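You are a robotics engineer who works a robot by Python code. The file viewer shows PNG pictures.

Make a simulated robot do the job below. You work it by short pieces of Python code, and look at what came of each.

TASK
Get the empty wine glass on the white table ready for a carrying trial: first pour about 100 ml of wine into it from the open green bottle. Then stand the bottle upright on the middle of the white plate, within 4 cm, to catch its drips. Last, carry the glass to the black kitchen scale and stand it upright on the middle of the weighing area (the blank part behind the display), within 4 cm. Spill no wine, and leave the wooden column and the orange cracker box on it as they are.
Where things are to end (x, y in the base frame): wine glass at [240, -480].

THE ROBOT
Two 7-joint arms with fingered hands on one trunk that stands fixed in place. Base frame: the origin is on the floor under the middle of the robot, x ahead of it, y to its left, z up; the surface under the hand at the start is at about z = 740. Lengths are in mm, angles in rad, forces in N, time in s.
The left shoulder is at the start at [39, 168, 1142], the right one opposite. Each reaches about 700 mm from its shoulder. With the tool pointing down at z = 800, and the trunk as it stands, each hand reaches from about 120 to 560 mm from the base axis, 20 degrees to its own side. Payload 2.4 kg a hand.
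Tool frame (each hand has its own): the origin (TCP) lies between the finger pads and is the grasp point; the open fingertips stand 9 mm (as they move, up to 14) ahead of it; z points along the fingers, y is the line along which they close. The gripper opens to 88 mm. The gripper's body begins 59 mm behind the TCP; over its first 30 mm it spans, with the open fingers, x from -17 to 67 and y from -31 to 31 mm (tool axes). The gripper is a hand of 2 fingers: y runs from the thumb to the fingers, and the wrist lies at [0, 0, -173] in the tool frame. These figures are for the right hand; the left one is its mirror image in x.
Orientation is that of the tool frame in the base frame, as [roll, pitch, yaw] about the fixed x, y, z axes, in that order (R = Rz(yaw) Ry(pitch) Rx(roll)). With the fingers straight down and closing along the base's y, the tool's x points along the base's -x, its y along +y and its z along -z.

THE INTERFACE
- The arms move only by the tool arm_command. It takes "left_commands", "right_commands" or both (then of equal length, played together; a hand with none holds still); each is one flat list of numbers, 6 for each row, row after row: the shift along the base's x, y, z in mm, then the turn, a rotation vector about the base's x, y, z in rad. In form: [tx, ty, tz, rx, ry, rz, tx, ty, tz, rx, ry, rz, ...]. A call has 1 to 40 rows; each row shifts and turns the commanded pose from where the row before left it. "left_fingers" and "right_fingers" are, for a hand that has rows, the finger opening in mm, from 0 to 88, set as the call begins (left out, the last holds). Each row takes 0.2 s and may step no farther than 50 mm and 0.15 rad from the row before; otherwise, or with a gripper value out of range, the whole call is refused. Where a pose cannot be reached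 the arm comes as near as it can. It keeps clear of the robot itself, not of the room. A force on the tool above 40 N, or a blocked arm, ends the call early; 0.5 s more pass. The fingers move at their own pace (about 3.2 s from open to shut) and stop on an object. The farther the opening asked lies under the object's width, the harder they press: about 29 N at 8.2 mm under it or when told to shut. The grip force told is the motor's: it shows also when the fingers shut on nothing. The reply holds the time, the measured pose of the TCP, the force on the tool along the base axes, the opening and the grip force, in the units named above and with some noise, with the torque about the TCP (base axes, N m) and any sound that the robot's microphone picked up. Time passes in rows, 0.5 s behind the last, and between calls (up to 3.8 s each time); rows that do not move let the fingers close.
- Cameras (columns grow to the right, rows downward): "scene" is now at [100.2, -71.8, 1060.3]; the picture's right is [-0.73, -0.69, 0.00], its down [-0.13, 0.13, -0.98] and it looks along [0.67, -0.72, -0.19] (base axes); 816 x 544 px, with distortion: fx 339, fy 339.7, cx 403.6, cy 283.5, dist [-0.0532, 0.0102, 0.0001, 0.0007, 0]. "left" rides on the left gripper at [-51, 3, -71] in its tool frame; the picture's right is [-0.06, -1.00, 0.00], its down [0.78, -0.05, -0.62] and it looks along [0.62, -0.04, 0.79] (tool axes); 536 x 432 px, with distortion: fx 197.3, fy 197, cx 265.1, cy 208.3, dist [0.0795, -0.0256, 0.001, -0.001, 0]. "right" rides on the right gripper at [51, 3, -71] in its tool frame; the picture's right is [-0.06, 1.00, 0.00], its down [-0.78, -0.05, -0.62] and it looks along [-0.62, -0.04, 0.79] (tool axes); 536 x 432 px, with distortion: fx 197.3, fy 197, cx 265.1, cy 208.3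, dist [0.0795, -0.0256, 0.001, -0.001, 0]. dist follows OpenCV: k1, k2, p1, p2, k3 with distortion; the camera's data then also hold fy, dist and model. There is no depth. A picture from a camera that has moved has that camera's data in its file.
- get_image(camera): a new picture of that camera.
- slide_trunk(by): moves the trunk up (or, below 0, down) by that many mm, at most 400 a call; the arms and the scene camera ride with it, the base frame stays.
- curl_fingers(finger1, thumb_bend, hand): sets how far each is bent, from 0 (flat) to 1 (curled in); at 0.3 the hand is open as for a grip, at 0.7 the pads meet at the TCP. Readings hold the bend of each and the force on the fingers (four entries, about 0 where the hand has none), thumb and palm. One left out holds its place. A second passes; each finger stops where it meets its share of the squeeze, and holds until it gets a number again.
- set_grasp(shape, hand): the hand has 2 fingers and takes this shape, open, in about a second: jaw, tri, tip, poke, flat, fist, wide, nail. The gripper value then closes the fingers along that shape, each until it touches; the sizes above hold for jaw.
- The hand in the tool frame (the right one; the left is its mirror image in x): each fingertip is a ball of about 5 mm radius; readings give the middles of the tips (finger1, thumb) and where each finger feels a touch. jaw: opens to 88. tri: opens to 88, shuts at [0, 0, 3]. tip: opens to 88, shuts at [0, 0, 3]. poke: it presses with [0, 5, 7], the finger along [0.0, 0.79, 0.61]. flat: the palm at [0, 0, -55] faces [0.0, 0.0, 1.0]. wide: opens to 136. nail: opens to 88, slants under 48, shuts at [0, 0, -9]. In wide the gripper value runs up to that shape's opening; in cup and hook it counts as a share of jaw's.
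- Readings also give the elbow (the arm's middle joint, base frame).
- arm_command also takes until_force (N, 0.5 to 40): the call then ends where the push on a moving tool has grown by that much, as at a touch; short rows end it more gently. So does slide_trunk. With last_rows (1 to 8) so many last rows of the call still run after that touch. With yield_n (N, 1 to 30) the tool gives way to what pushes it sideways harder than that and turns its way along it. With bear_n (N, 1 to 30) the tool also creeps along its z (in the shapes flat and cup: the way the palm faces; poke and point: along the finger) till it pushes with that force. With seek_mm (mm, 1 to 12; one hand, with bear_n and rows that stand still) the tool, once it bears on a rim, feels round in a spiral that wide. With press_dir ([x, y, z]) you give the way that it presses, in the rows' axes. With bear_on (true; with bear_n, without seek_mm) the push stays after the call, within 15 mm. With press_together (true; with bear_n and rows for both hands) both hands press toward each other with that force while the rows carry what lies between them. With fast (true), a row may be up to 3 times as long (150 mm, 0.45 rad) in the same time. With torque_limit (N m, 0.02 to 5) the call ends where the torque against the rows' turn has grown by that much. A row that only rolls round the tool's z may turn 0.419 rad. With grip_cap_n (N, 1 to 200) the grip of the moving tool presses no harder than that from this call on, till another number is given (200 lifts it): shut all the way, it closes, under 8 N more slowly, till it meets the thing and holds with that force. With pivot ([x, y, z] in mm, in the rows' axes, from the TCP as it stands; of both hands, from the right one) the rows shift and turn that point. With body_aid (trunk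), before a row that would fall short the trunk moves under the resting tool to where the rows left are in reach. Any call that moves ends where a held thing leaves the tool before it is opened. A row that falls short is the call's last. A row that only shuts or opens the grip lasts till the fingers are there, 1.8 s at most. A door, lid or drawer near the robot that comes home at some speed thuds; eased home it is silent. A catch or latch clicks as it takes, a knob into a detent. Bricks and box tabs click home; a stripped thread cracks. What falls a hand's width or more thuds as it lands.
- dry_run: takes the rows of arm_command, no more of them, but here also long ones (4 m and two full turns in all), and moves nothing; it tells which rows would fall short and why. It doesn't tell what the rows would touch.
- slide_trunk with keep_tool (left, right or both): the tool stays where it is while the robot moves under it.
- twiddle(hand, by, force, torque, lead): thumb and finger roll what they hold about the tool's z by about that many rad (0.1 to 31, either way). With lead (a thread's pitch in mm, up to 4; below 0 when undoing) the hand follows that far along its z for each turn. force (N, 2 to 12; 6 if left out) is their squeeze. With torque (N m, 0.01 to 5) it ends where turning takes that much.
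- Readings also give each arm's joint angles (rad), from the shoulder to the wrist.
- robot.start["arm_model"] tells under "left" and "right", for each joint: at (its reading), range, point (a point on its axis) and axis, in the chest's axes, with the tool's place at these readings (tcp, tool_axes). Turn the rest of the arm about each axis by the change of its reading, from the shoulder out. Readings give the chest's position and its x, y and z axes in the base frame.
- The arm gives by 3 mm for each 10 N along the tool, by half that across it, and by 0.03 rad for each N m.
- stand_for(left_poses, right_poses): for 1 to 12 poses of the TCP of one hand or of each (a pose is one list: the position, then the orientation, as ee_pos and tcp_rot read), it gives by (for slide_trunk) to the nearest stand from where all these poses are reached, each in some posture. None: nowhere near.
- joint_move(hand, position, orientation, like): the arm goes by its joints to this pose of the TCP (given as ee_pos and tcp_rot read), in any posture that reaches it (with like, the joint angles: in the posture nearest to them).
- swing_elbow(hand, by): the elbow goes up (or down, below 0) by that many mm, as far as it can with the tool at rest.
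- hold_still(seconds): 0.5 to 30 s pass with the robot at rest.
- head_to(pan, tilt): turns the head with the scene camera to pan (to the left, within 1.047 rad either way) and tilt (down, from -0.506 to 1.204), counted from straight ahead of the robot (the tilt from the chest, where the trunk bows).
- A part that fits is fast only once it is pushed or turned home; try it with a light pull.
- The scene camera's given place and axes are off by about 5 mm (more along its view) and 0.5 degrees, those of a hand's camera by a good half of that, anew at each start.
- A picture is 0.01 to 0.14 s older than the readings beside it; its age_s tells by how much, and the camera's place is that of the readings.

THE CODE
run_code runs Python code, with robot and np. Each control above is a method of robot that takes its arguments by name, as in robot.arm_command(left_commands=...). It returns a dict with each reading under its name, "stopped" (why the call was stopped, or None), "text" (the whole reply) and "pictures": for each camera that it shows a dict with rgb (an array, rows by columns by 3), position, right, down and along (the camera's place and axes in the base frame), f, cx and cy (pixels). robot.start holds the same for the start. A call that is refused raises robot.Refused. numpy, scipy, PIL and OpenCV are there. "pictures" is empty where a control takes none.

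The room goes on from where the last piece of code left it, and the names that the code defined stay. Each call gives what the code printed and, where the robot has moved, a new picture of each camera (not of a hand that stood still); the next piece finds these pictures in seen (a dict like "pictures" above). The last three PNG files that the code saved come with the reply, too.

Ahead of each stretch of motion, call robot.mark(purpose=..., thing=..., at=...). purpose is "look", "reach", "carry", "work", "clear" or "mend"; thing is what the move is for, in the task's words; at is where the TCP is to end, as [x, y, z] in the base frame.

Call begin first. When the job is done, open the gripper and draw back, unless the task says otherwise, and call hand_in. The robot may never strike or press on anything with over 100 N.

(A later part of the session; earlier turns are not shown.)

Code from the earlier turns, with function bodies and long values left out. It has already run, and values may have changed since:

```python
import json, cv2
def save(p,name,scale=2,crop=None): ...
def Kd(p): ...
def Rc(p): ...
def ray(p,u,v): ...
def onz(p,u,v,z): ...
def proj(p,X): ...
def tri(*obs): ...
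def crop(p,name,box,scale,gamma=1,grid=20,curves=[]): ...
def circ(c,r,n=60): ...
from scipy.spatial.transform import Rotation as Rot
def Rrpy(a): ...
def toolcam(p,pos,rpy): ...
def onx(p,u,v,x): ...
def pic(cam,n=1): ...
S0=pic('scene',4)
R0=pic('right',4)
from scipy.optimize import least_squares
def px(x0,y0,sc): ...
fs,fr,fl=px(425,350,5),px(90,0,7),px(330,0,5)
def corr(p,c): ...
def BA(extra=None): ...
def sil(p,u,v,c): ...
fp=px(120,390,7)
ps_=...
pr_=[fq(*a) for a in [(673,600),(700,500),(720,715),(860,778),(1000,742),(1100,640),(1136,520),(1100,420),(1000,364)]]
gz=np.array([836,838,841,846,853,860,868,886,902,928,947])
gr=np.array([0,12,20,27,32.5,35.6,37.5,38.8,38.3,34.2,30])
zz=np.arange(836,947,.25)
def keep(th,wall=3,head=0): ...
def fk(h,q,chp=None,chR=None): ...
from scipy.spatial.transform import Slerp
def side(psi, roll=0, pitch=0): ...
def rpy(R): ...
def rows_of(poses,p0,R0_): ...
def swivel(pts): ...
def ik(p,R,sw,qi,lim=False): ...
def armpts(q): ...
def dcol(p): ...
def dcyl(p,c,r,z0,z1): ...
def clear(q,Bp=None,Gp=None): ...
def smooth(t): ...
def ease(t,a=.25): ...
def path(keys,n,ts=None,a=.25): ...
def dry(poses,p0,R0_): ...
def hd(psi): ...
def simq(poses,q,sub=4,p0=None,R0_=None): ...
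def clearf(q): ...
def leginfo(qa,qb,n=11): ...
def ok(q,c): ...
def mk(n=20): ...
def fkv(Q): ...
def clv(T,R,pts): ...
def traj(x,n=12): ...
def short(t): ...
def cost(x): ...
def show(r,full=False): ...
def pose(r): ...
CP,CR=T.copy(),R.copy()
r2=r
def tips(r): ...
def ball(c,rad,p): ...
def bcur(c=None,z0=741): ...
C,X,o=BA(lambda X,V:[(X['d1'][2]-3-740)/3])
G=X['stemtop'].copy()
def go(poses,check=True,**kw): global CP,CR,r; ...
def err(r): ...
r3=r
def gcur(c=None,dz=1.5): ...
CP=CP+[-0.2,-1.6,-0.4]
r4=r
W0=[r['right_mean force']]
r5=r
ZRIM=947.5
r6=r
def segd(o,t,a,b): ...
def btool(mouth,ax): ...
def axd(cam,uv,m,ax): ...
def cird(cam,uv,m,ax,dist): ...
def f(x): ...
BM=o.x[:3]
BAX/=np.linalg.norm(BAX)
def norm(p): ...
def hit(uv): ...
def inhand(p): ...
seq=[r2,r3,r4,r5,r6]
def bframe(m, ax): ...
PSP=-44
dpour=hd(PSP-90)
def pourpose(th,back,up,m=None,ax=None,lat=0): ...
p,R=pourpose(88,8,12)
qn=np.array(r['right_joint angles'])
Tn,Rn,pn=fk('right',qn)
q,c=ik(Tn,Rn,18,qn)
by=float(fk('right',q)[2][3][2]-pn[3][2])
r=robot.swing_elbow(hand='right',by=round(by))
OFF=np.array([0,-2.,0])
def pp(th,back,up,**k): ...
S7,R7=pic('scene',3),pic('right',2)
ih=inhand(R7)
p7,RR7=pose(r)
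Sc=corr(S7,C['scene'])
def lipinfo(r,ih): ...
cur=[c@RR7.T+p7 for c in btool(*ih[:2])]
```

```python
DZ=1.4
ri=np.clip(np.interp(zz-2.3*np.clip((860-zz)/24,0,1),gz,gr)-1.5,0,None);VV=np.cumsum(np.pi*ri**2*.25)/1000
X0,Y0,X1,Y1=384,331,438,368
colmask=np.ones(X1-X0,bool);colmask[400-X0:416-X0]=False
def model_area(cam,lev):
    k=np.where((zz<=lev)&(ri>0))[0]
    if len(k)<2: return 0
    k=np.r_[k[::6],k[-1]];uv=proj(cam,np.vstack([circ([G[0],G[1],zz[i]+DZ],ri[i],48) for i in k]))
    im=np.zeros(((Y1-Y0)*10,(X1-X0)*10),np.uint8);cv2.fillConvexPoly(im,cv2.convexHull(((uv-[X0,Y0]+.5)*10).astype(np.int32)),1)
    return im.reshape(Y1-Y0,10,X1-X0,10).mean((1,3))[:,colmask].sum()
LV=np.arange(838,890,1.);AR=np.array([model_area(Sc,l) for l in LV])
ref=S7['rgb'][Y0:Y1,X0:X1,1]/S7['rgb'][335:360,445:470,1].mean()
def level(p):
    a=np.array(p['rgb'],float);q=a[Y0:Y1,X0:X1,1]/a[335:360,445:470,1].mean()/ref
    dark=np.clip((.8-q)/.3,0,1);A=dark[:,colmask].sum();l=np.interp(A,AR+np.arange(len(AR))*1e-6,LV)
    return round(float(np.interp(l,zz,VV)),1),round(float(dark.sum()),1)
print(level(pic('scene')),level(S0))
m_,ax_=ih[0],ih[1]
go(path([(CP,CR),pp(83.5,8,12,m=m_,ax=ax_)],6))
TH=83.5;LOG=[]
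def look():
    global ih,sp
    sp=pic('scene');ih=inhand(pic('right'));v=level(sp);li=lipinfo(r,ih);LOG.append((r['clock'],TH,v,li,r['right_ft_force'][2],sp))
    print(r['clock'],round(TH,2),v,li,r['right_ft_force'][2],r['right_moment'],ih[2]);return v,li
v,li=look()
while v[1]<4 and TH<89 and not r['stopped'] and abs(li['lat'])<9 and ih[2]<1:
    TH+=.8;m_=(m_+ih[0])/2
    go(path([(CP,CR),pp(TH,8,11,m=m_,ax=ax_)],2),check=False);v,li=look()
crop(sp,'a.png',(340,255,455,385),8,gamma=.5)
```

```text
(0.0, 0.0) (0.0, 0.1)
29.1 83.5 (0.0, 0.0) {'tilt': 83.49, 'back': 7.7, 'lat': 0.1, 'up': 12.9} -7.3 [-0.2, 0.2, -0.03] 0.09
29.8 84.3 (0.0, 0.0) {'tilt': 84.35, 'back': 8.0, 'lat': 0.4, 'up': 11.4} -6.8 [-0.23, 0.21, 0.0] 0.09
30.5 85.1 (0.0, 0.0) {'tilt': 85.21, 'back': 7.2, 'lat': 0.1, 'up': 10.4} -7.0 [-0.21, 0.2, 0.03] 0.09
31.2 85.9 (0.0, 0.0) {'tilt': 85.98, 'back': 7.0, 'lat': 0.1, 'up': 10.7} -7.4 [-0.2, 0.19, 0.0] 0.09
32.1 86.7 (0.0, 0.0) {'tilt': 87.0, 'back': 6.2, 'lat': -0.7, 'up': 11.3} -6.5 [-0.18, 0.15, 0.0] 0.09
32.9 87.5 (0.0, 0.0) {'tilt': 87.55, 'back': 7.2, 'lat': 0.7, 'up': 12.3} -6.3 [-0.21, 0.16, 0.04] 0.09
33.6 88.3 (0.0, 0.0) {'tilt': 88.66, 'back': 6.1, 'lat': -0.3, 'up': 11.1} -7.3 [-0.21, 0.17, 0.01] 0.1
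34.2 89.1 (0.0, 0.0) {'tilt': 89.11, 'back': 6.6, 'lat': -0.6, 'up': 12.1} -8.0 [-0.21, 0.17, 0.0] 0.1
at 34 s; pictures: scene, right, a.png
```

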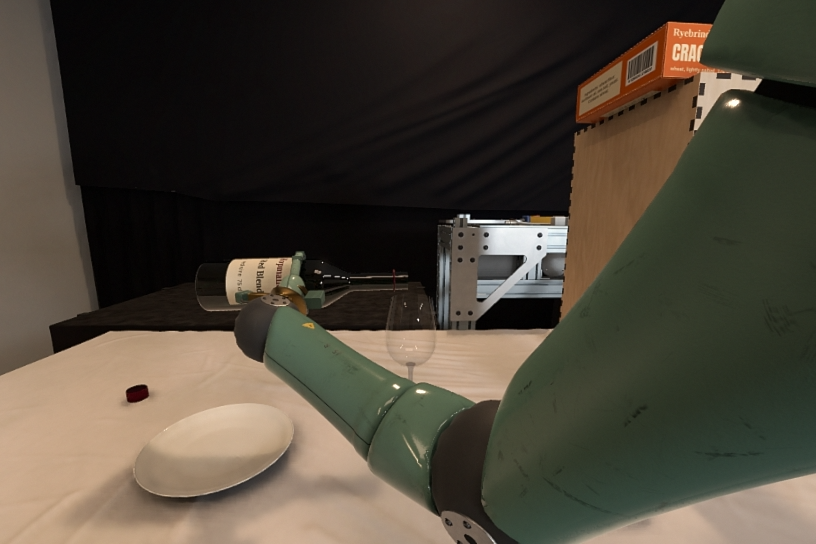

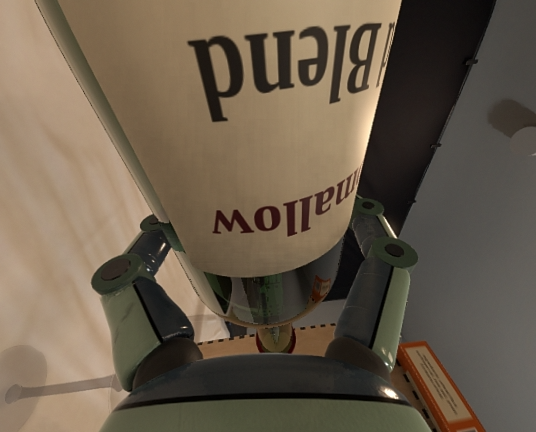

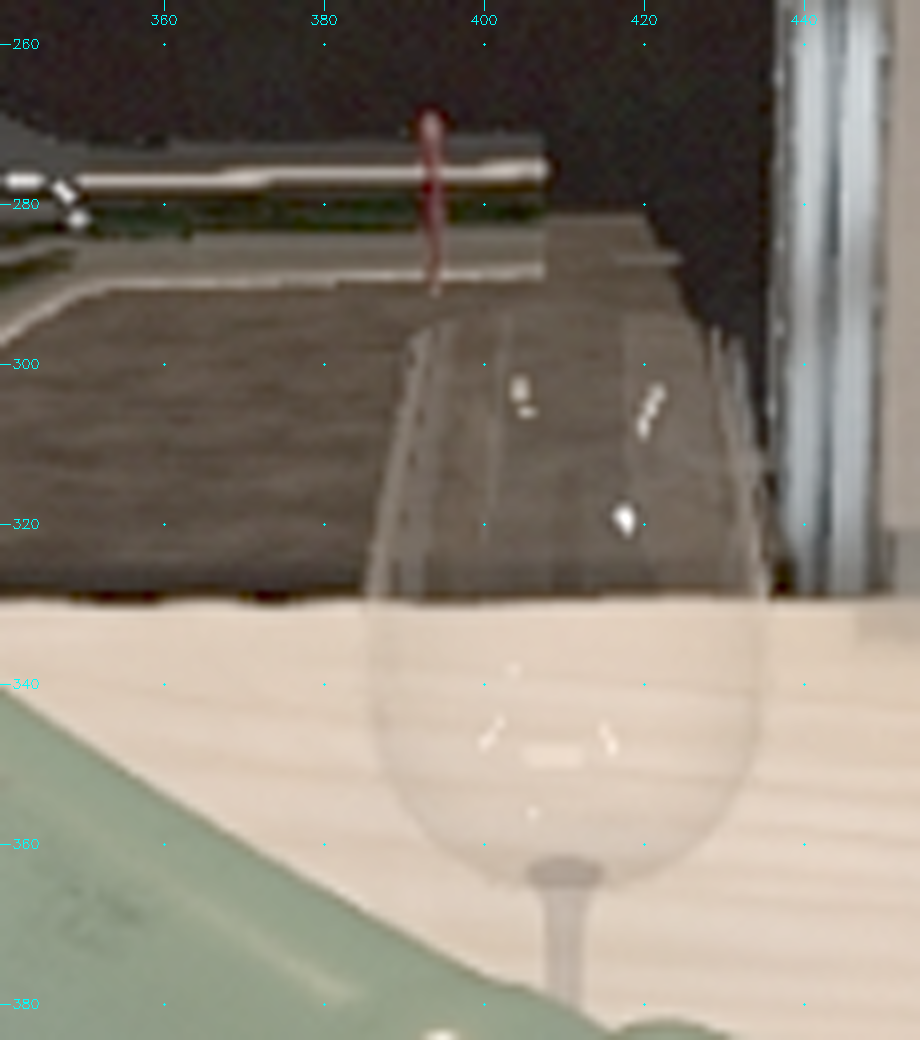

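```python
v,li=look()
while v[1]<4 and TH<93.5 and not r['stopped'] and abs(li['lat'])<9 and ih[2]<1:
    TH+=.8;m_=(m_+ih[0])/2
    go(path([(CP,CR),pp(TH,8.5,10.5,m=m_,ax=ax_)],2),check=False);v,li=look()
crop(sp,'a.png',(340,255,455,385),8,gamma=.5)
```

```text
34.2 89.1 (0.9, 76.5) {'tilt': 89.14, 'back': 6.6, 'lat': -1.5, 'up': 12.0} -8.0 [-0.21, 0.17, 0.0] 0.08
at 38 s; pictures: a.png
```

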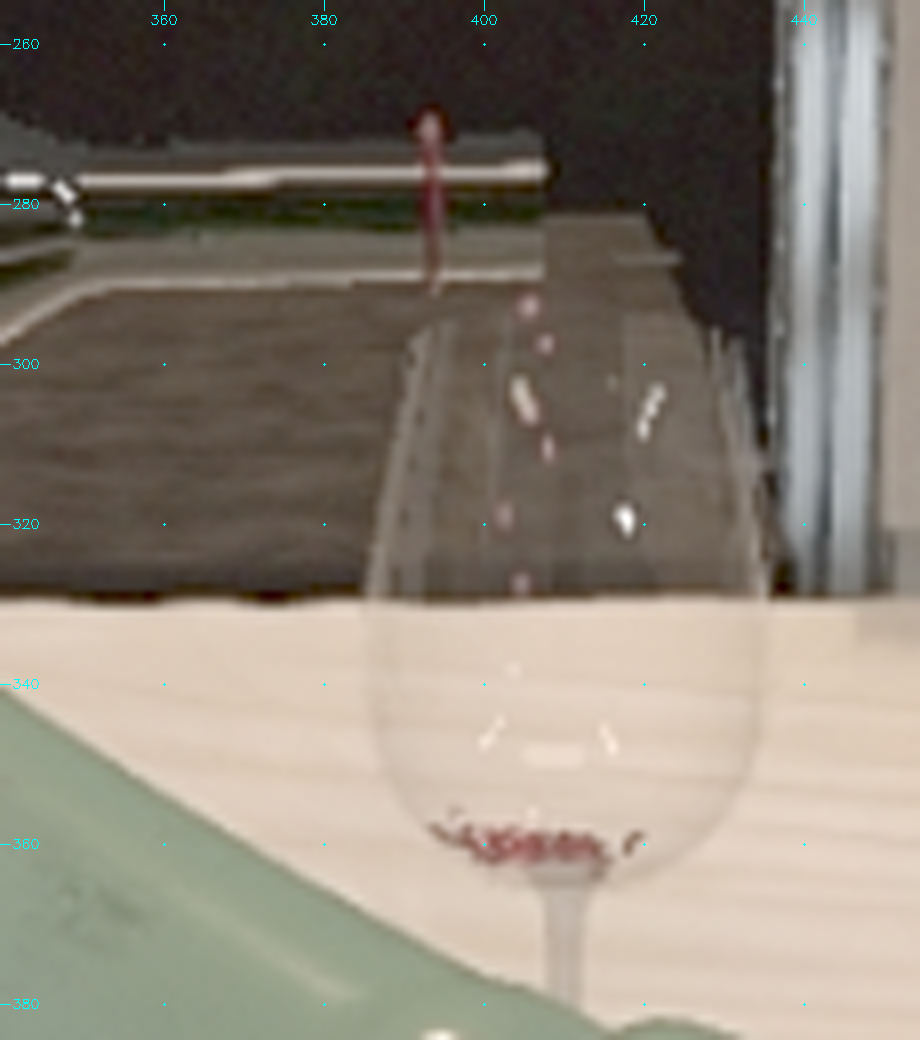

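```python
FZ=[]
def wait(t):
    global r
    r=robot.hold_still(seconds=t);FZ.append((r['clock'],t,r['right_mean force'][2]));print('   meanF',r['right_mean force'][2],end=' ')
    return look()
TH=90.2
go(path([(CP,CR),pp(TH,8,10.5,m=m_,ax=ax_)],3),check=False);v,li=look()
for i in range(4):
    v,li=wait(1)
    if v[0]>35: break
crop(sp,'a.png',(340,255,455,385),8,gamma=.5)
```

```text
39.1 90.2 (1.6, 94.2) {'tilt': 90.59, 'back': 7.8, 'lat': -0.4, 'up': 13.0} -7.4 [-0.2, 0.17, -0.02] 0.09
   meanF -6.85 40.2 90.2 (2.3, 184.2) {'tilt': 90.61, 'back': 7.8, 'lat': -1.1, 'up': 12.7} -6.8 [-0.21, 0.13, 0.01] 0.09
   meanF -7.0 41.2 90.2 (13.4, 401.0) {'tilt': 90.63, 'back': 7.8, 'lat': -0.8, 'up': 12.6} -6.6 [-0.19, 0.16, 0.0] 0.09
   meanF -6.83 42.3 90.2 (19.7, 470.7) {'tilt': 90.63, 'back': 7.9, 'lat': -0.9, 'up': 12.7} -6.5 [-0.17, 0.12, 0.03] 0.09
   meanF -6.5 43.3 90.2 (23.7, 524.5) {'tilt': 90.64, 'back': 7.8, 'lat': -0.8, 'up': 12.7} -6.8 [-0.17, 0.14, 0.01] 0.09
at 43 s; pictures: scene, a.png
```

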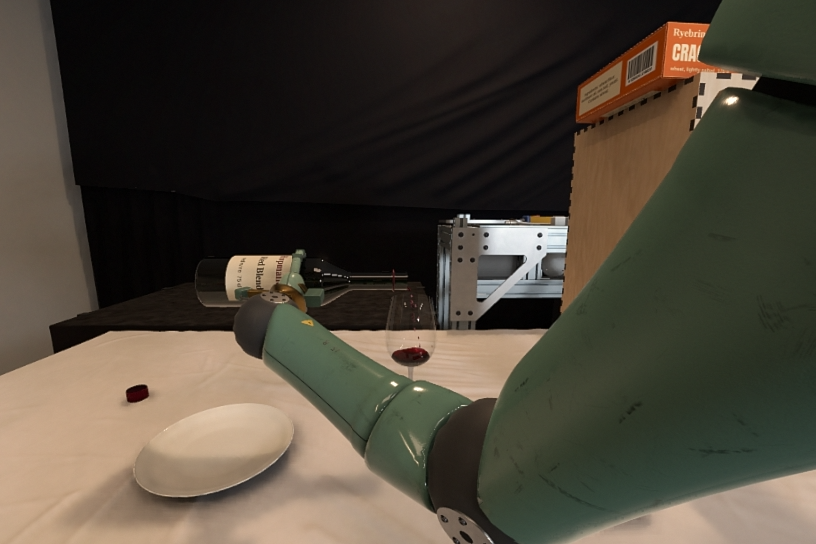

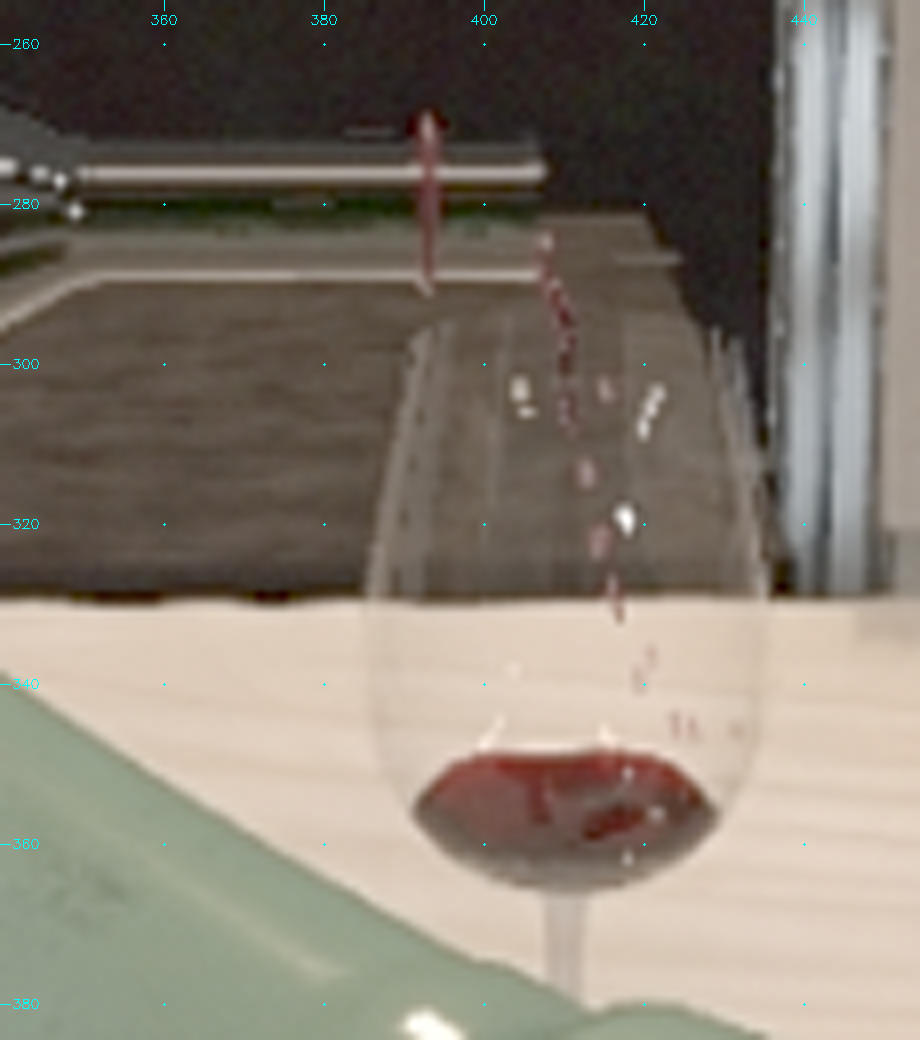

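```python
H=[]
for i in range(40):
    rate=np.polyfit(*np.array(H[-4:]).T,1)[0] if len(H)>=3 else 3
    vest=np.polyval(np.polyfit(*np.array(H[-4:]).T,1),H[-1][0]) if len(H)>=3 else 0
    if vest+1.2*rate>=99 or (H and H[-1][1]>99): break
    if rate<5 and TH<93.6 and (i%2==0) and vest<88:
        TH+=.6;go(path([(CP,CR),pp(TH,9,10,m=m_,ax=ax_)],2),check=False);v,li=look()
    else: v,li=wait(.7)
    H.append((r['clock'],v[0]))
    if r['stopped'] or abs(li['lat'])>10: break
go(path([(CP,CR),pp(79,7,18,m=m_,ax=ax_)],5),check=False);v,li=look()
v,li=wait(4)
crop(sp,'a.png',(340,255,455,385),8,gamma=.5)
```

```text
47.7 90.8 (41.3, 696.2) {'tilt': 91.07, 'back': 8.2, 'lat': -1.2, 'up': 11.8} -6.9 [-0.17, 0.15, -0.02] 0.09
   meanF -6.35 48.5 90.8 (50.7, 764.0) {'tilt': 91.2, 'back': 8.3, 'lat': -0.9, 'up': 11.6} -6.3 [-0.17, 0.15, 0.03] 0.09
49.1 91.4 (49.6, 762.9) {'tilt': 91.79, 'back': 8.4, 'lat': 0.7, 'up': 10.9} -6.6 [-0.16, 0.16, -0.01] 0.1
   meanF -6.69 49.9 91.4 (59.2, 830.2) {'tilt': 91.8, 'back': 8.5, 'lat': 0.3, 'up': 10.8} -6.6 [-0.19, 0.1, 0.02] 0.1
   meanF -6.26 50.6 91.4 (63.9, 868.3) {'tilt': 91.81, 'back': 8.4, 'lat': 0.1, 'up': 10.8} -6.7 [-0.17, 0.11, -0.01] 0.09
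   meanF -6.59 51.4 91.4 (67.3, 903.8) {'tilt': 91.82, 'back': 8.4, 'lat': 0.1, 'up': 10.8} -6.8 [-0.13, 0.11, 0.01] 0.09
   meanF -6.15 52.1 91.4 (73.6, 948.5) {'tilt': 91.82, 'back': 8.4, 'lat': 0.1, 'up': 10.7} -5.7 [-0.16, 0.13, -0.03] 0.1
   meanF -6.28 52.9 91.4 (75.3, 965.3) {'tilt': 91.82, 'back': 8.4, 'lat': -0.0, 'up': 10.7} -6.2 [-0.14, 0.16, -0.01] 0.09
   meanF -6.21 53.6 91.4 (77.7, 980.4) {'tilt': 91.83, 'back': 8.4, 'lat': 0.2, 'up': 10.7} -6.7 [-0.16, 0.12, -0.01] 0.1
   meanF -5.98 54.4 91.4 (83.0, 1011.3) {'tilt': 91.83, 'back': 8.4, 'lat': 0.1, 'up': 10.7} -7.4 [-0.11, 0.14, 0.02] 0.1
55.1 92.0 (85.7, 1026.8) {'tilt': 92.48, 'back': 8.0, 'lat': 0.1, 'up': 9.6} -6.1 [-0.18, 0.17, 0.01] 0.1
   meanF -6.14 55.9 92.0 (92.0, 1073.2) {'tilt': 92.48, 'back': 8.2, 'lat': -0.0, 'up': 9.2} -7.1 [-0.14, 0.13, 0.0] 0.1
   meanF -6.16 56.6 92.0 (92.5, 1072.7) {'tilt': 92.51, 'back': 8.2, 'lat': 0.2, 'up': 9.3} -6.3 [-0.15, 0.09, 0.01] 0.09
58.0 92.0 (96.9, 1103.5) {'tilt': 79.07, 'back': 6.6, 'lat': -0.7, 'up': 20.1} -5.7 [-0.21, 0.19, 0.01] 0.09
   meanF -6.11 62.0 92.0 (96.8, 1102.6) {'tilt': 79.2, 'back': 6.4, 'lat': -0.6, 'up': 19.9} -6.0 [-0.16, 0.15, -0.04] 0.08
at 62 s; pictures: scene, right, a.png
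```

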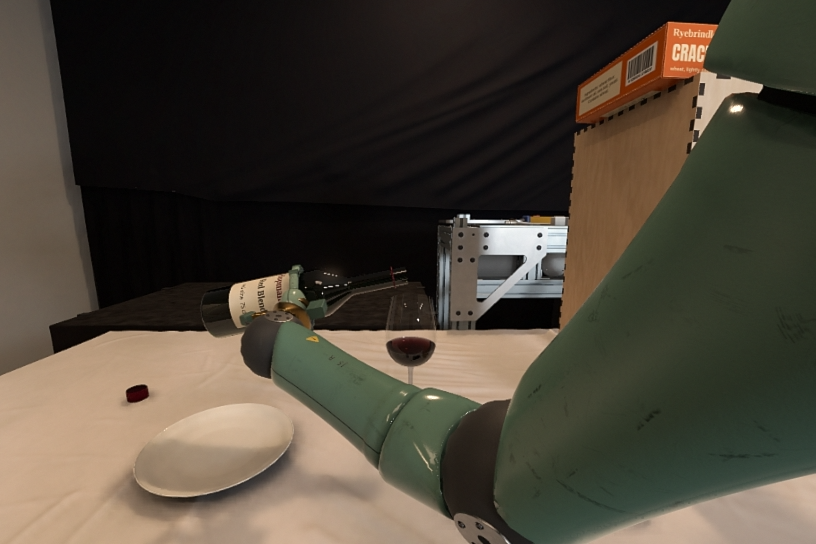

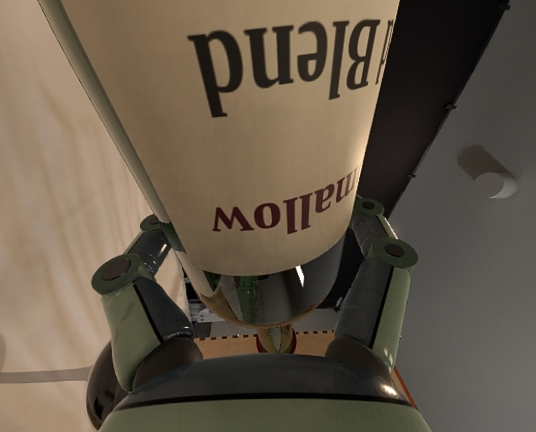

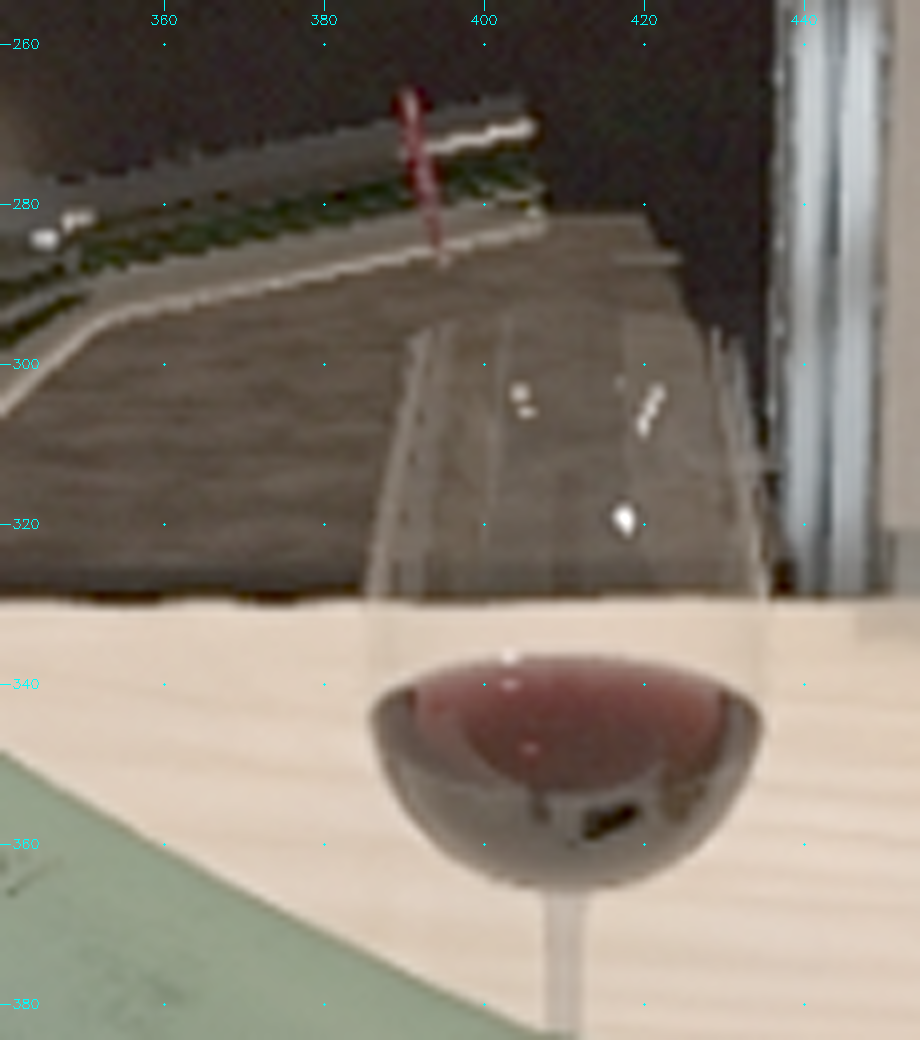

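```python
S8=pic('scene',4);Sc=corr(S8,C['scene'])
col=(S8['rgb'][331:345,407:415,1].mean(1)/255)**2.2;q_=(col-col[-4:].mean())/(col[1:4].mean()-col[-4:].mean());vtop=333.5+q_[3:10].sum()
tops=[proj(Sc,circ([G[0],G[1],l+DZ],np.interp(l,zz,ri),90))[:,1].min() for l in LV]
l=np.interp(-vtop,-np.array(tops),LV);print(vtop,l,np.interp(l,zz,VV))
S=corr(S0,C['scene']);RR=corr(R0,C['right'])
def f(x): return [np.linalg.norm(onz(S,*a,x[2])[:2]-x[:2])-x[3] for a in ps_]+[np.linalg.norm(onz(RR,*a,x[2])[:2]-x[:2])-x[3] for a in pr_]
PL=least_squares(f,[585,-195,760,100]).x;print('plate',PL.round(1))
fl_=[fp(*a) for a in[(420,460),(450,400),(600,310),(820,268),(970,290),(995,350)]]
o=least_squares(lambda x:[np.linalg.norm(onz(S,*a,x[0])[:2]-PL[:2])-x[1] for a in fl_],[747,60]);print('floor',o.x,o.fun.round(1))
sc=np.array([onz(S,*fs(*a),758.8) for a in [(130,367),(700,350),(780,377),(1090,715),(1040,783),(280,822),(155,745),(74,420)]])[:,:2]
u_=sc[1]-sc[0];u_/=np.linalg.norm(u_);w_=np.array([-u_[1],u_[0]])
cw=((sc[0]+sc[1]+sc[4]+sc[5])/4)@w_;cu_=((sc[2]+sc[3])/2@u_+(X['B'][:2]+X['C'][:2])/2@u_)/2;print('weigh centre',cu_*u_+cw*w_)
qn=np.array(r['right_joint angles'])
for psb,psg,pss in((-25,-40,-55),(-32,-45,-60)):
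    a=np.array([PL[0],PL[1],889.]);gg=np.array([G[0],G[1],885.])
    keys=[(CP,CR),(a+[0,0,20],side(psb)),(a,side(psb)),(a-hd(psb)*75,side(psb)),(gg-hd(psg)*60,side(psg)),(gg,side(psg)),(gg+[0,0,45],side(psg)),([240,-480,930],side(pss)),([240,-480,902],side(pss)),(np.array([240,-480,902])-hd(pss)*80,side(pss))]
    q=qn
    for k0,k1 in zip(keys[:-1],keys[1:]):
        q=simq(path([k0,k1],6),q)[-1];pts=fk('right',q)[2];print(np.round(k1[0]),q.round(2),pts[3].round(),round(swivel(pts)))
    print(dry(keys[1:],CP,CR))
```

```text
336.44431468421004 870.2146787395619 86.83299496638786
plate [ 578.6 -197.8  761.4   99.9]
floor [747.93149986  54.83325463] [-1.8  2.   0.7 -2.5  2.1 -0.5]
weigh centre [ 241.59433098 -478.20453364]
[ 579. -198.  909.] [ 0.57  0.25 -0.56  1.31 -1.07 -0.89 -0.08] [ 190. -222.  919.] 31
[ 579. -198.  889.] [ 0.57  0.24 -0.58  1.23 -1.13 -0.87  0.02] [ 190. -218.  918.] 31
[ 511. -166.  889.] [ 0.36  0.26 -0.6   1.57 -1.15 -1.02 -0.1 ] [ 139. -223.  892.] 27
[ 400. -407.  885.] [-0.13  0.76 -0.18  1.82 -0.97 -1.01  0.16] [  29. -351.  940.] 62
[ 446. -445.  885.] [ 0.07  0.76 -0.21  1.57 -0.95 -0.86  0.2 ] [  69. -352.  942.] 60
[ 446. -445.  930.] [ 0.05  0.85 -0.16  1.72 -0.77 -0.92  0.05] [  66. -369.  958.] 62
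[ 240 -480  930] [-0.87  0.75  0.39  2.19 -0.91 -1.15  0.26] [ -97. -360. 1008.] 85
[ 240 -480  902] [-0.8   0.73  0.3   2.09 -1.   -1.13  0.33] [ -92. -355.  996.] 85
[ 194. -414.  902.] [-0.93  0.59  0.17  2.29 -1.2  -1.25  0.32] [-131. -323. 1000.] 88
every row is in reach
[ 579. -198.  909.] [ 0.61  0.17 -0.53  1.23 -1.14 -0.99 -0.06] [ 199. -201.  921.] 26
[ 579. -198.  889.] [ 0.61  0.16 -0.55  1.14 -1.19 -0.98  0.03] [ 200. -197.  921.] 27
[ 515. -158.  889.] [ 0.41  0.15 -0.59  1.46 -1.22 -1.13 -0.1 ] [ 152. -194.  893.] 22
[ 403. -403.  885.] [-0.07  0.67 -0.18  1.8  -0.99 -1.06  0.08] [  39. -333.  924.] 54
[ 446. -445.  885.] [ 0.11  0.69 -0.19  1.55 -0.95 -0.92  0.12] [  77. -338.  931.] 54
[ 446. -445.  930.] [ 0.1   0.76 -0.14  1.71 -0.8  -0.98 -0.03] [  74. -353.  943.] 55
[ 240 -480  930] [-0.76  0.69  0.36  2.19 -0.9  -1.2   0.16] [ -91. -348.  986.] 76
[ 240 -480  902] [-0.71  0.67  0.28  2.09 -0.98 -1.18  0.23] [ -86. -342.  976.] 76
[ 200. -411.  902.] [-0.83  0.53  0.14  2.29 -1.19 -1.3   0.21] [-122. -308.  976.] 74
every row is in reach
at 62 s; pictures: scene
```

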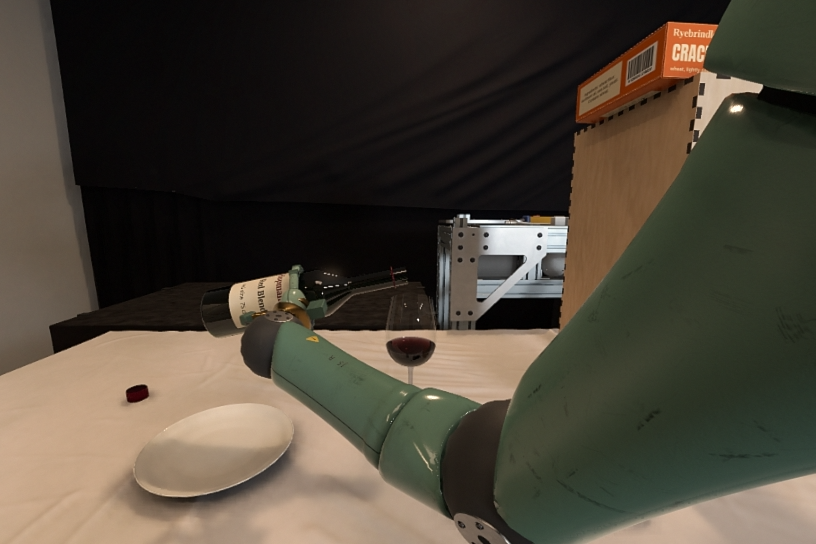

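```python
from scipy.ndimage import map_coordinates
def outline(p,gam):
    g=(p['rgb'][...,1]/255)**gam;c=np.array([410.3,350.]);pts=[]
    for a in np.radians(np.arange(0,360,8)):
        d=np.array([np.cos(a)*1.6,np.sin(a)]);d/=np.linalg.norm(d);t=np.arange(8,32,.1);v=map_coordinates(g,[c[1]+t*d[1],c[0]+t*d[0]],order=1)
        hi0=g[345:355,440:446].mean();k=np.argmax((v>.55*hi0)&(np.roll(v,-25)>.55*hi0))
        lo,hi=v[max(k-22,0)],v[k+22];j=max(k-22,0)+np.argmax(v[max(k-22,0):]>(lo+hi)/2);pts.append(c+(t[j]-.05)*d)
    return np.array(pts)
def prof(x):
    z0,lev,a,b,n=x[:5];z=z0+(lev-z0)*np.linspace(0,1,40)**2;return z,a*(1-np.clip(1-(z-z0)/b,0,1)**n)**(1/n)
for gam in(1,2.2):
    O=outline(S8,gam)
    def f(x):
        z,rr=prof(x);c=G+x[5]*dpour;uv=proj(Sc,np.vstack([circ([c[0],c[1],a],b,72) for a,b in zip(z,rr)]))
        from scipy.spatial import ConvexHull
        e=ConvexHull(uv).equations;return np.r_[(O@e[:,:2].T+e[:,2]).max(1),(x[3]-48)/30]
    o=least_squares(f,[839,872,38,48,2.2,0],loss='soft_l1',f_scale=.2,diff_step=None);z,rr=prof(o.x)
    print(gam,o.x.round(2),np.std(o.fun).round(2),'vol',np.sum(np.pi*(rr[1:]**2+rr[:-1]**2)/2*np.diff(z))/1000)
crop(Sc,'a.png',(378,325,445,375),16,gamma=.8,grid=10,curves=[circ([G[0],G[1],z[-1]],rr[-1],90)])
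```

```text
1 [839.92 870.79  39.87  48.04   2.38  -0.04] 0.12 vol 91.93941696991227
2.2 [839.21 871.12  40.16  47.44   2.31  -0.04] 0.1 vol 96.32598853560005
at 62 s; pictures: a.png
```

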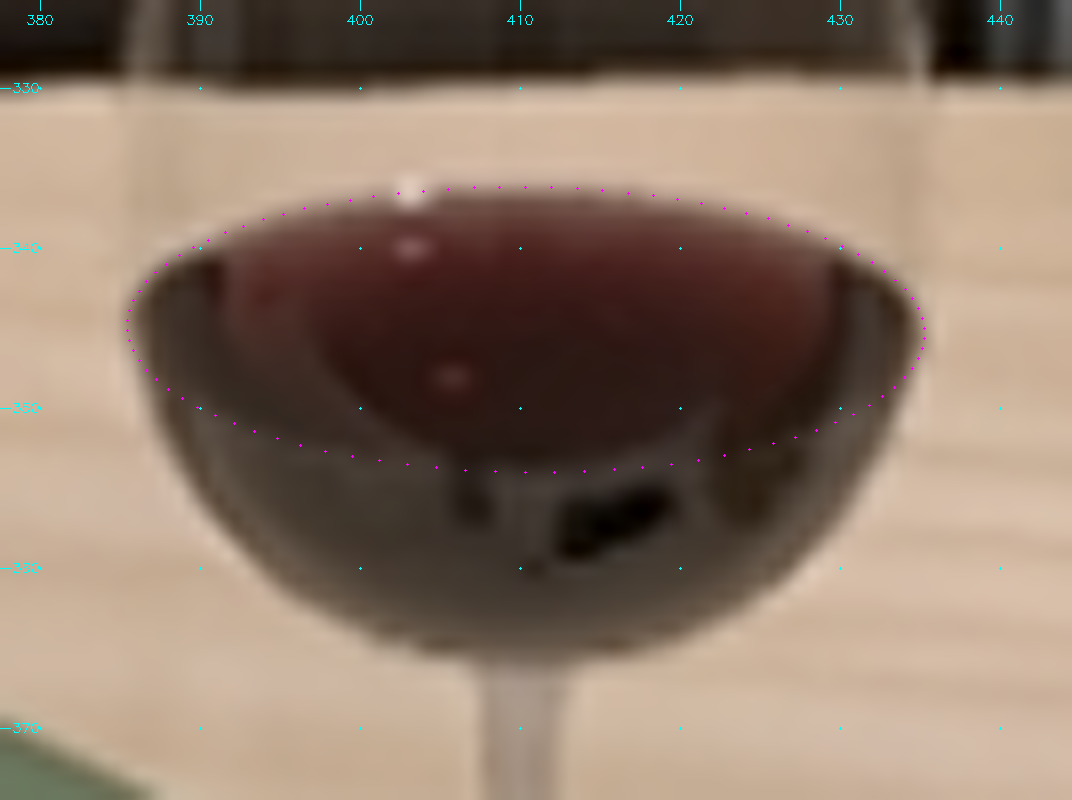

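```python
r=robot.hold_still(seconds=6);print(r['right_mean force'],r['left_mean force'],W0)
print(FZ)
```

```text
[-0.01, -0.06, -6.17] [0.06, -0.02, 0.04] [[-0.04, 0.04, -6.94], [0.0, -0.02, -7.08]]
[(40.2, 1, -6.85), (41.2, 1, -7.0), (42.3, 1, -6.83), (43.3, 1, -6.5), (48.5, 0.7, -6.35), (49.9, 0.7, -6.69), (50.6, 0.7, -6.26), (51.4, 0.7, -6.59), (52.1, 0.7, -6.15), (52.9, 0.7, -6.28), (53.6, 0.7, -6.21), (54.4, 0.7, -5.98), (55.9, 0.7, -6.14), (56.6, 0.7, -6.16), (62.0, 4, -6.11)]
at 68 s; pictures: scene
```

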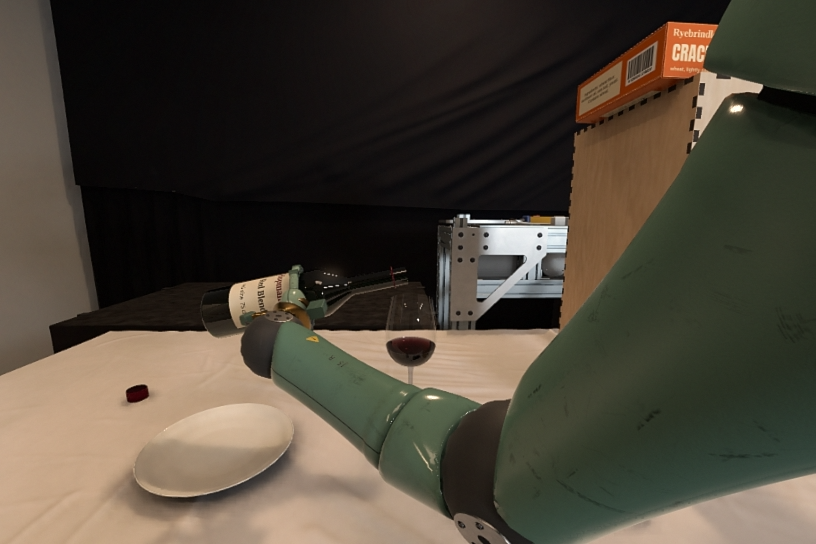

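```python
robot.mark(purpose='work',thing='pour wine from the green bottle into the wine glass',at=[560,-330,975])
TH=91.2
go(path([(CP,CR),pp(TH,9,10.5,m=m_,ax=ax_)],12,a=.45));v,li=look()
H=[(r['clock'],v[0])]
for i in range(24):
    rate=np.polyfit(*np.array(H[-3:]).T,1)[0] if len(H)>=3 else 0
    if H[-1][1]+1.0*max(rate,0)>=106.5: break
    if rate<2.5 and TH<92.9 and i%3==2 and H[-1][1]<102:
        TH+=.5;go(path([(CP,CR),pp(TH,9,10.5,m=m_,ax=ax_)],2),check=False);v,li=look()
    else: v,li=wait(.6)
    H.append((r['clock'],v[0]))
    if r['stopped'] or abs(li['lat'])>10: break
go(path([(CP,CR),pp(79,7,18,m=m_,ax=ax_)],5),check=False);v,li=look()
v,li=wait(3)
crop(sp,'a.png',(340,255,455,385),8,gamma=.5)
```

```text
70.6 91.2 (96.9, 1103.1) {'tilt': 91.68, 'back': 6.9, 'lat': 2.5, 'up': 10.9} -6.8 [-0.15, 0.15, 0.01] 0.11
   meanF -6.01 71.3 91.2 (97.1, 1103.8) {'tilt': 91.67, 'back': 8.1, 'lat': 0.7, 'up': 11.6} -5.7 [-0.15, 0.13, -0.02] 0.1
   meanF -5.6 72.0 91.2 (96.9, 1103.3) {'tilt': 91.67, 'back': 8.9, 'lat': 1.0, 'up': 11.5} -6.2 [-0.15, 0.11, -0.04] 0.1
72.7 91.7 (97.5, 1106.0) {'tilt': 92.24, 'back': 8.2, 'lat': 0.1, 'up': 10.6} -5.6 [-0.17, 0.14, -0.01] 0.1
   meanF -6.36 73.4 91.7 (97.4, 1105.1) {'tilt': 92.27, 'back': 8.3, 'lat': 0.2, 'up': 10.4} -6.1 [-0.15, 0.17, 0.01] 0.1
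   meanF -6.11 74.1 91.7 (98.1, 1109.2) {'tilt': 92.27, 'back': 8.2, 'lat': 0.3, 'up': 10.4} -6.3 [-0.17, 0.15, 0.03] 0.1
74.8 92.2 (110.4, 1189.1) {'tilt': 92.33, 'back': 8.3, 'lat': 1.3, 'up': 12.3} -6.3 [-0.16, 0.13, -0.03] 0.1
76.3 92.2 (111.1, 1198.0) {'tilt': 79.15, 'back': 5.9, 'lat': -0.9, 'up': 19.8} -6.2 [-0.2, 0.18, -0.03] 0.09
   meanF -5.96 79.3 92.2 (101.2, 1132.5) {'tilt': 79.21, 'back': 6.9, 'lat': 1.0, 'up': 19.3} -5.7 [-0.23, 0.18, 0.01] 0.09
at 79 s; pictures: scene, a.png
```

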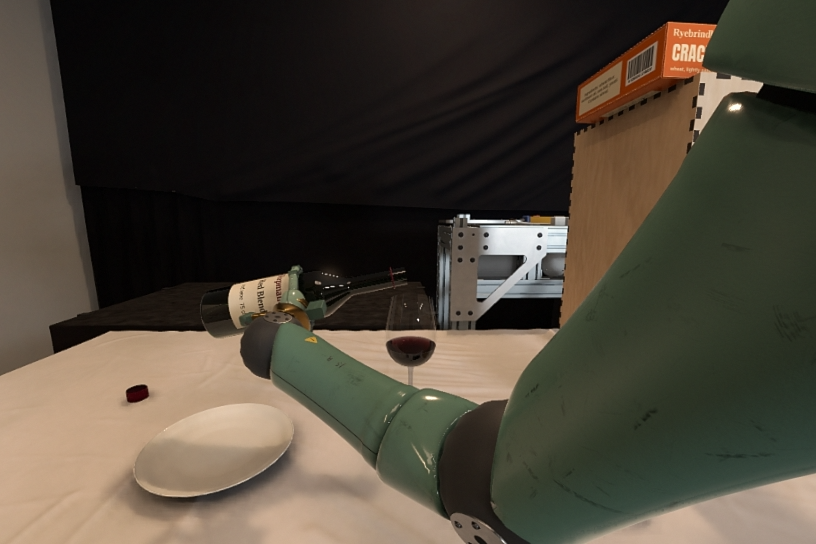

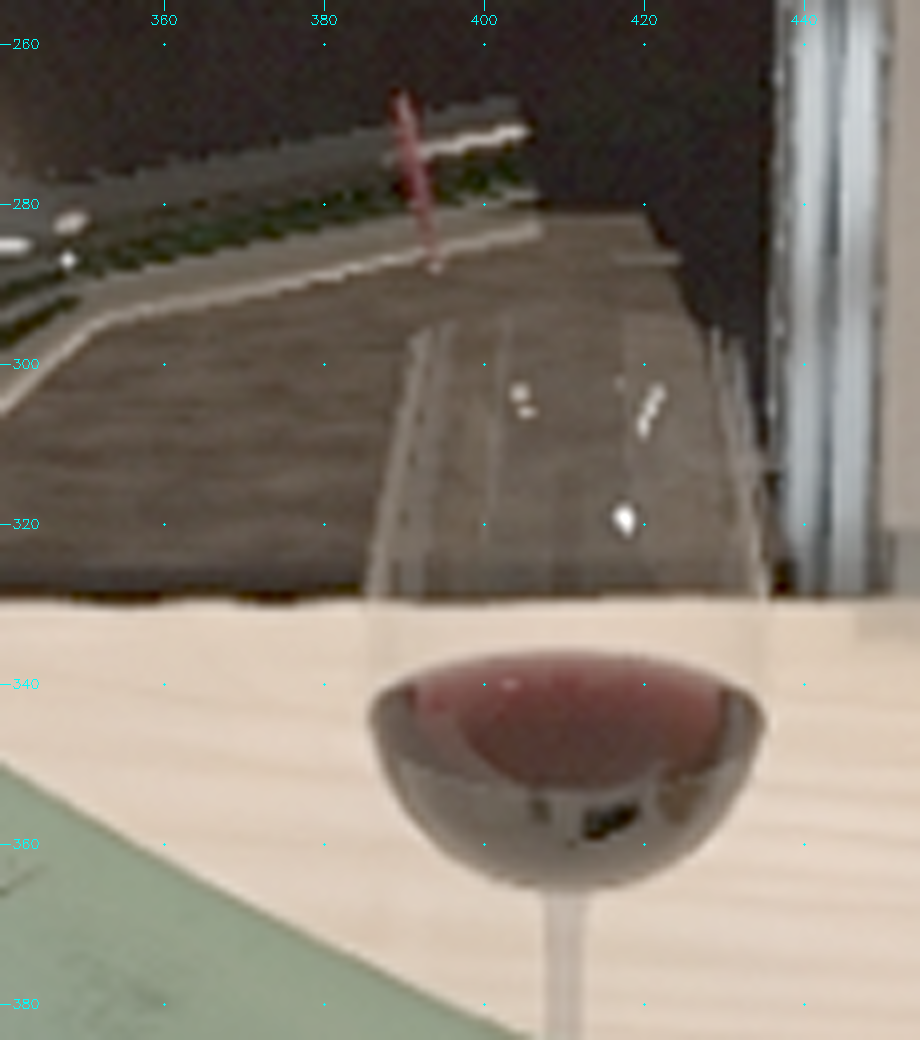

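```python
PSB=-26
def standpose(m,ax,zb):
    Fb=bframe(m,ax);R=side(PSB)@Fb.T;bot=np.array(m)+296*Fb[:,0]
    return np.array([PL[0],PL[1],zb])-R@bot,R
tp=standpose([-153.6,3,-5.6],[1,-.004,.027],770)
robot.mark(purpose='carry',thing='green bottle',at=(tp[0]-[0,0,22]).round().tolist())
P=path([(CP,CR),((CP+tp[0])/2+[0,0,12],Slerp([0,1],Rot.from_matrix([CR,tp[1]]))(.55).as_matrix()),tp],18)
for p,R in P[::2]:
    pts=np.vstack(btool(ih[0],ih[1]))@R.T+p;print(p.round(),pts[:,2].min().round(),round(min(dcyl(a,G,39,741,948) for a in pts)))
go(P);show(r);print(err(r))
ih=inhand(pic('right'));p,R=pose(r);print(ih,'axis',R@ih[1],'bottom',p+R@(ih[0]+296*ih[1]))
```

```text
[ 560. -332.  950.] 886.0 12
[ 561. -325.  950.] 873.0 25
[ 563. -309.  949.] 850.0 50
[ 566. -291.  947.] 828.0 83
[ 569. -272.  944.] 810.0 118
[ 571. -252.  939.] 796.0 145
[ 575. -231.  930.] 783.0 167
[ 577. -212.  919.] 774.0 188
[ 579. -202.  913.] 771.0 200
t 83.5 stop None pos [579.2, -197.1, 913.7] rot [2.954, 1.542, 2.6] F [-0.6, 0.5, -6.7] M [0.02, -0.02, 0.01] w 62.0 24.2 
   q [0.585, 0.344, -0.616, 1.386, -0.923, -0.85, -0.113] elbow [187.8, -245.1, 927.6] chest [23.9, -1.2, 1143.4]
(array([0.1, 3.4, 1.4]), array([ 0.1 ,  0.04, -0.3 ]))
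(array([-153.5,    0.9,   -9.9]), array([ 0.9988, -0.0061,  0.0489]), 0.11, 65) axis [ 0.0190936  -0.00783788 -0.99980191] bottom [ 579.66819932 -197.42439443  771.47987143]
at 83 s; pictures: scene, right
```

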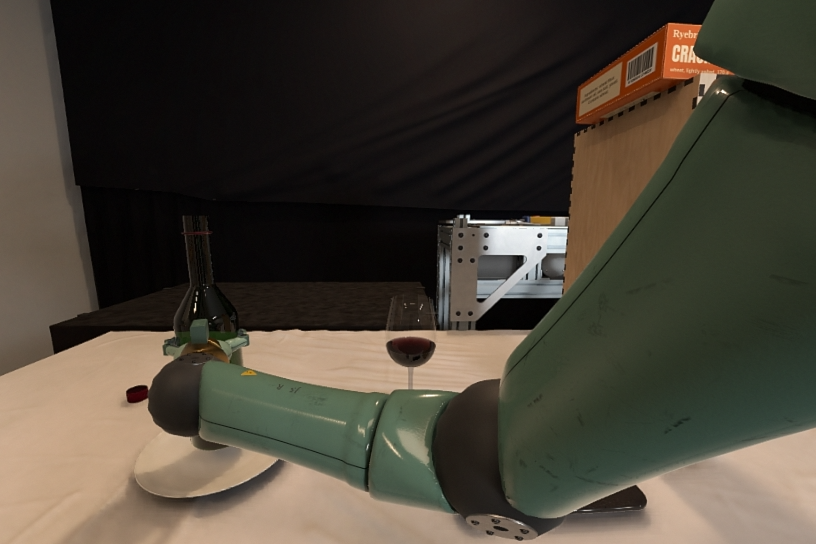

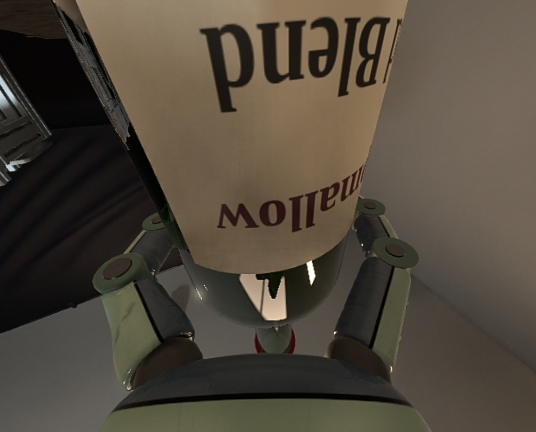

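```python
axw=R@ih[1];rv=np.cross(axw,[0,0,-1.]);dR=Rot.from_rotvec(rv).as_matrix()
bot=p+dR@R@(ih[0]+296*ih[1]);sh=np.array([PL[0],PL[1],755])-bot
P=path([(CP,CR),(CP+sh,dR@CR)],5,a=.15);P+=[(P[-1][0]-[0,0,1.5*k],P[-1][1]) for k in range(1,12)]
go(P,until_force=5);show(r);p,R=pose(r);ih=inhand(pic('right'));print(ih,'axis',R@ih[1],'bottom',p+R@(ih[0]+296*ih[1]),r.get('sound'))
```

```text
t 86.8 stop stopped in row 14 (right hand): the force on the tool changed by as much as was asked; the commanded pose now lies on the row's line, as far along as the tool got pos [579.6, -200.2, 888.7] rot [2.982, 1.52, 2.631] F [-0.7, 0.3, -2.2] M [0.01, -0.02, 0.0] w 62.0 24.5 
   q [0.578, 0.323, -0.62, 1.297, -0.979, -0.812, -0.031] elbow [181.7, -238.3, 923.9] chest [22.6, -0.6, 1142.6]
(array([-153.8,    0.7,  -11.8]), array([ 0.9981, -0.0049,  0.0607]), 0.1, 65) axis [ 0.01103168 -0.00066782 -0.99989498] bottom [ 578.85185343 -199.506763    746.92988013] None
at 87 s; pictures: scene, right
```

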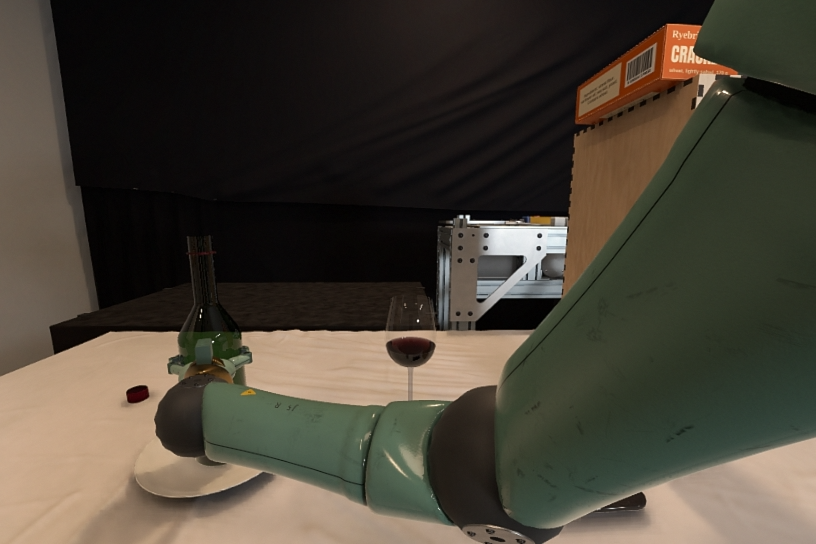

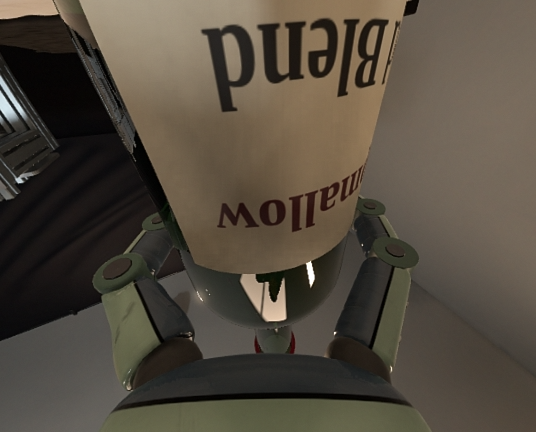

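```python
back=CP-hd(PSB)*68
robot.mark(purpose='clear',thing='green bottle',at=back.round().tolist())
go([(CP-[0,0,min(k,2)*.5],CR) for k in range(1,6)],right_fingers=88);show(r);print(r['right_finger forces'],inhand(pic('right')))
assert r['right_gripper_width']>85 and max(r['right_finger forces'])<1
PSG=-40;ZGG=894.
gg=np.array([G[0],G[1],ZGG]);pre=gg-hd(PSG)*60
robot.mark(purpose='reach',thing='wine glass',at=gg.round().tolist())
P=path([(CP,CR),(CP-hd(PSB)*35,side(PSB)),(CP-hd(PSB)*66+[0,-3,0],side(PSB)),([455,-215,891],side(-30)),([392,-355,ZGG],side(PSG+1)),(pre,side(PSG))],24)
for p,R in P: print(p.round(),[round(dcyl(p+R@[0,y,3],np.array([579,-199.5]),37,741,925)-5.5) for y in(49,-49)],[round(dcyl(p+R@[0,y,3],G,39.5,741,950)-5.5) for y in(49,-49)])
```

```text
t 89.2 stop None pos [579.8, -200.1, 888.1] rot [2.995, 1.521, 2.643] F [-0.2, 0.7, 0.3] M [0.01, 0.04, -0.01] w 87.8 0.1 
   q [0.579, 0.321, -0.621, 1.288, -0.984, -0.81, -0.024] elbow [184.8, -237.6, 926.5] chest [22.5, -0.5, 1142.7]
[0.0, 0.1, 0.0, 0.1, 0.1, 0.0] (array([-155. ,   -0. ,  -13.1]), array([ 0.9978, -0.003 ,  0.0656]), 0.12, 66)
[ 579. -200.  888.] [6, 7] [283, 186]
[ 576. -198.  888.] [7, 6] [283, 186]
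[ 570. -195.  888.] [8, 6] [284, 186]
[ 562. -191.  888.] [9, 8] [284, 186]
[ 551. -186.  888.] [14, 14] [283, 186]
[ 534. -178.  888.] [25, 26] [285, 188]
[ 515. -175.  888.] [36, 43] [282, 186]
[ 496. -181.  888.] [42, 63] [271, 176]
[ 478. -193.  889.] [47, 84] [255, 163]
[ 463. -207.  891.] [53, 105] [238, 149]
[ 450. -220.  891.] [61, 122] [223, 137]
[ 439. -235.  892.] [69, 139] [206, 125]
[ 428. -252.  892.] [80, 157] [188, 112]
[ 417. -270.  893.] [93, 175] [170, 99]
[ 408. -288.  893.] [106, 194] [150, 87]
[ 400. -308.  894.] [120, 212] [130, 76]
[ 395. -328.  894.] [134, 228] [111, 65]
[ 392. -347.  894.] [147, 243] [91, 55]
[ 392. -365.  894.] [158, 255] [73, 47]
[ 394. -380.  894.] [167, 264] [58, 40]
[ 396. -391.  894.] [174, 271] [46, 35]
[ 398. -400.  894.] [178, 276] [37, 32]
[ 399. -405.  894.] [181, 279] [32, 31]
[ 400. -407.  894.] [182, 280] [30, 30]
at 89 s; pictures: scene, right
```

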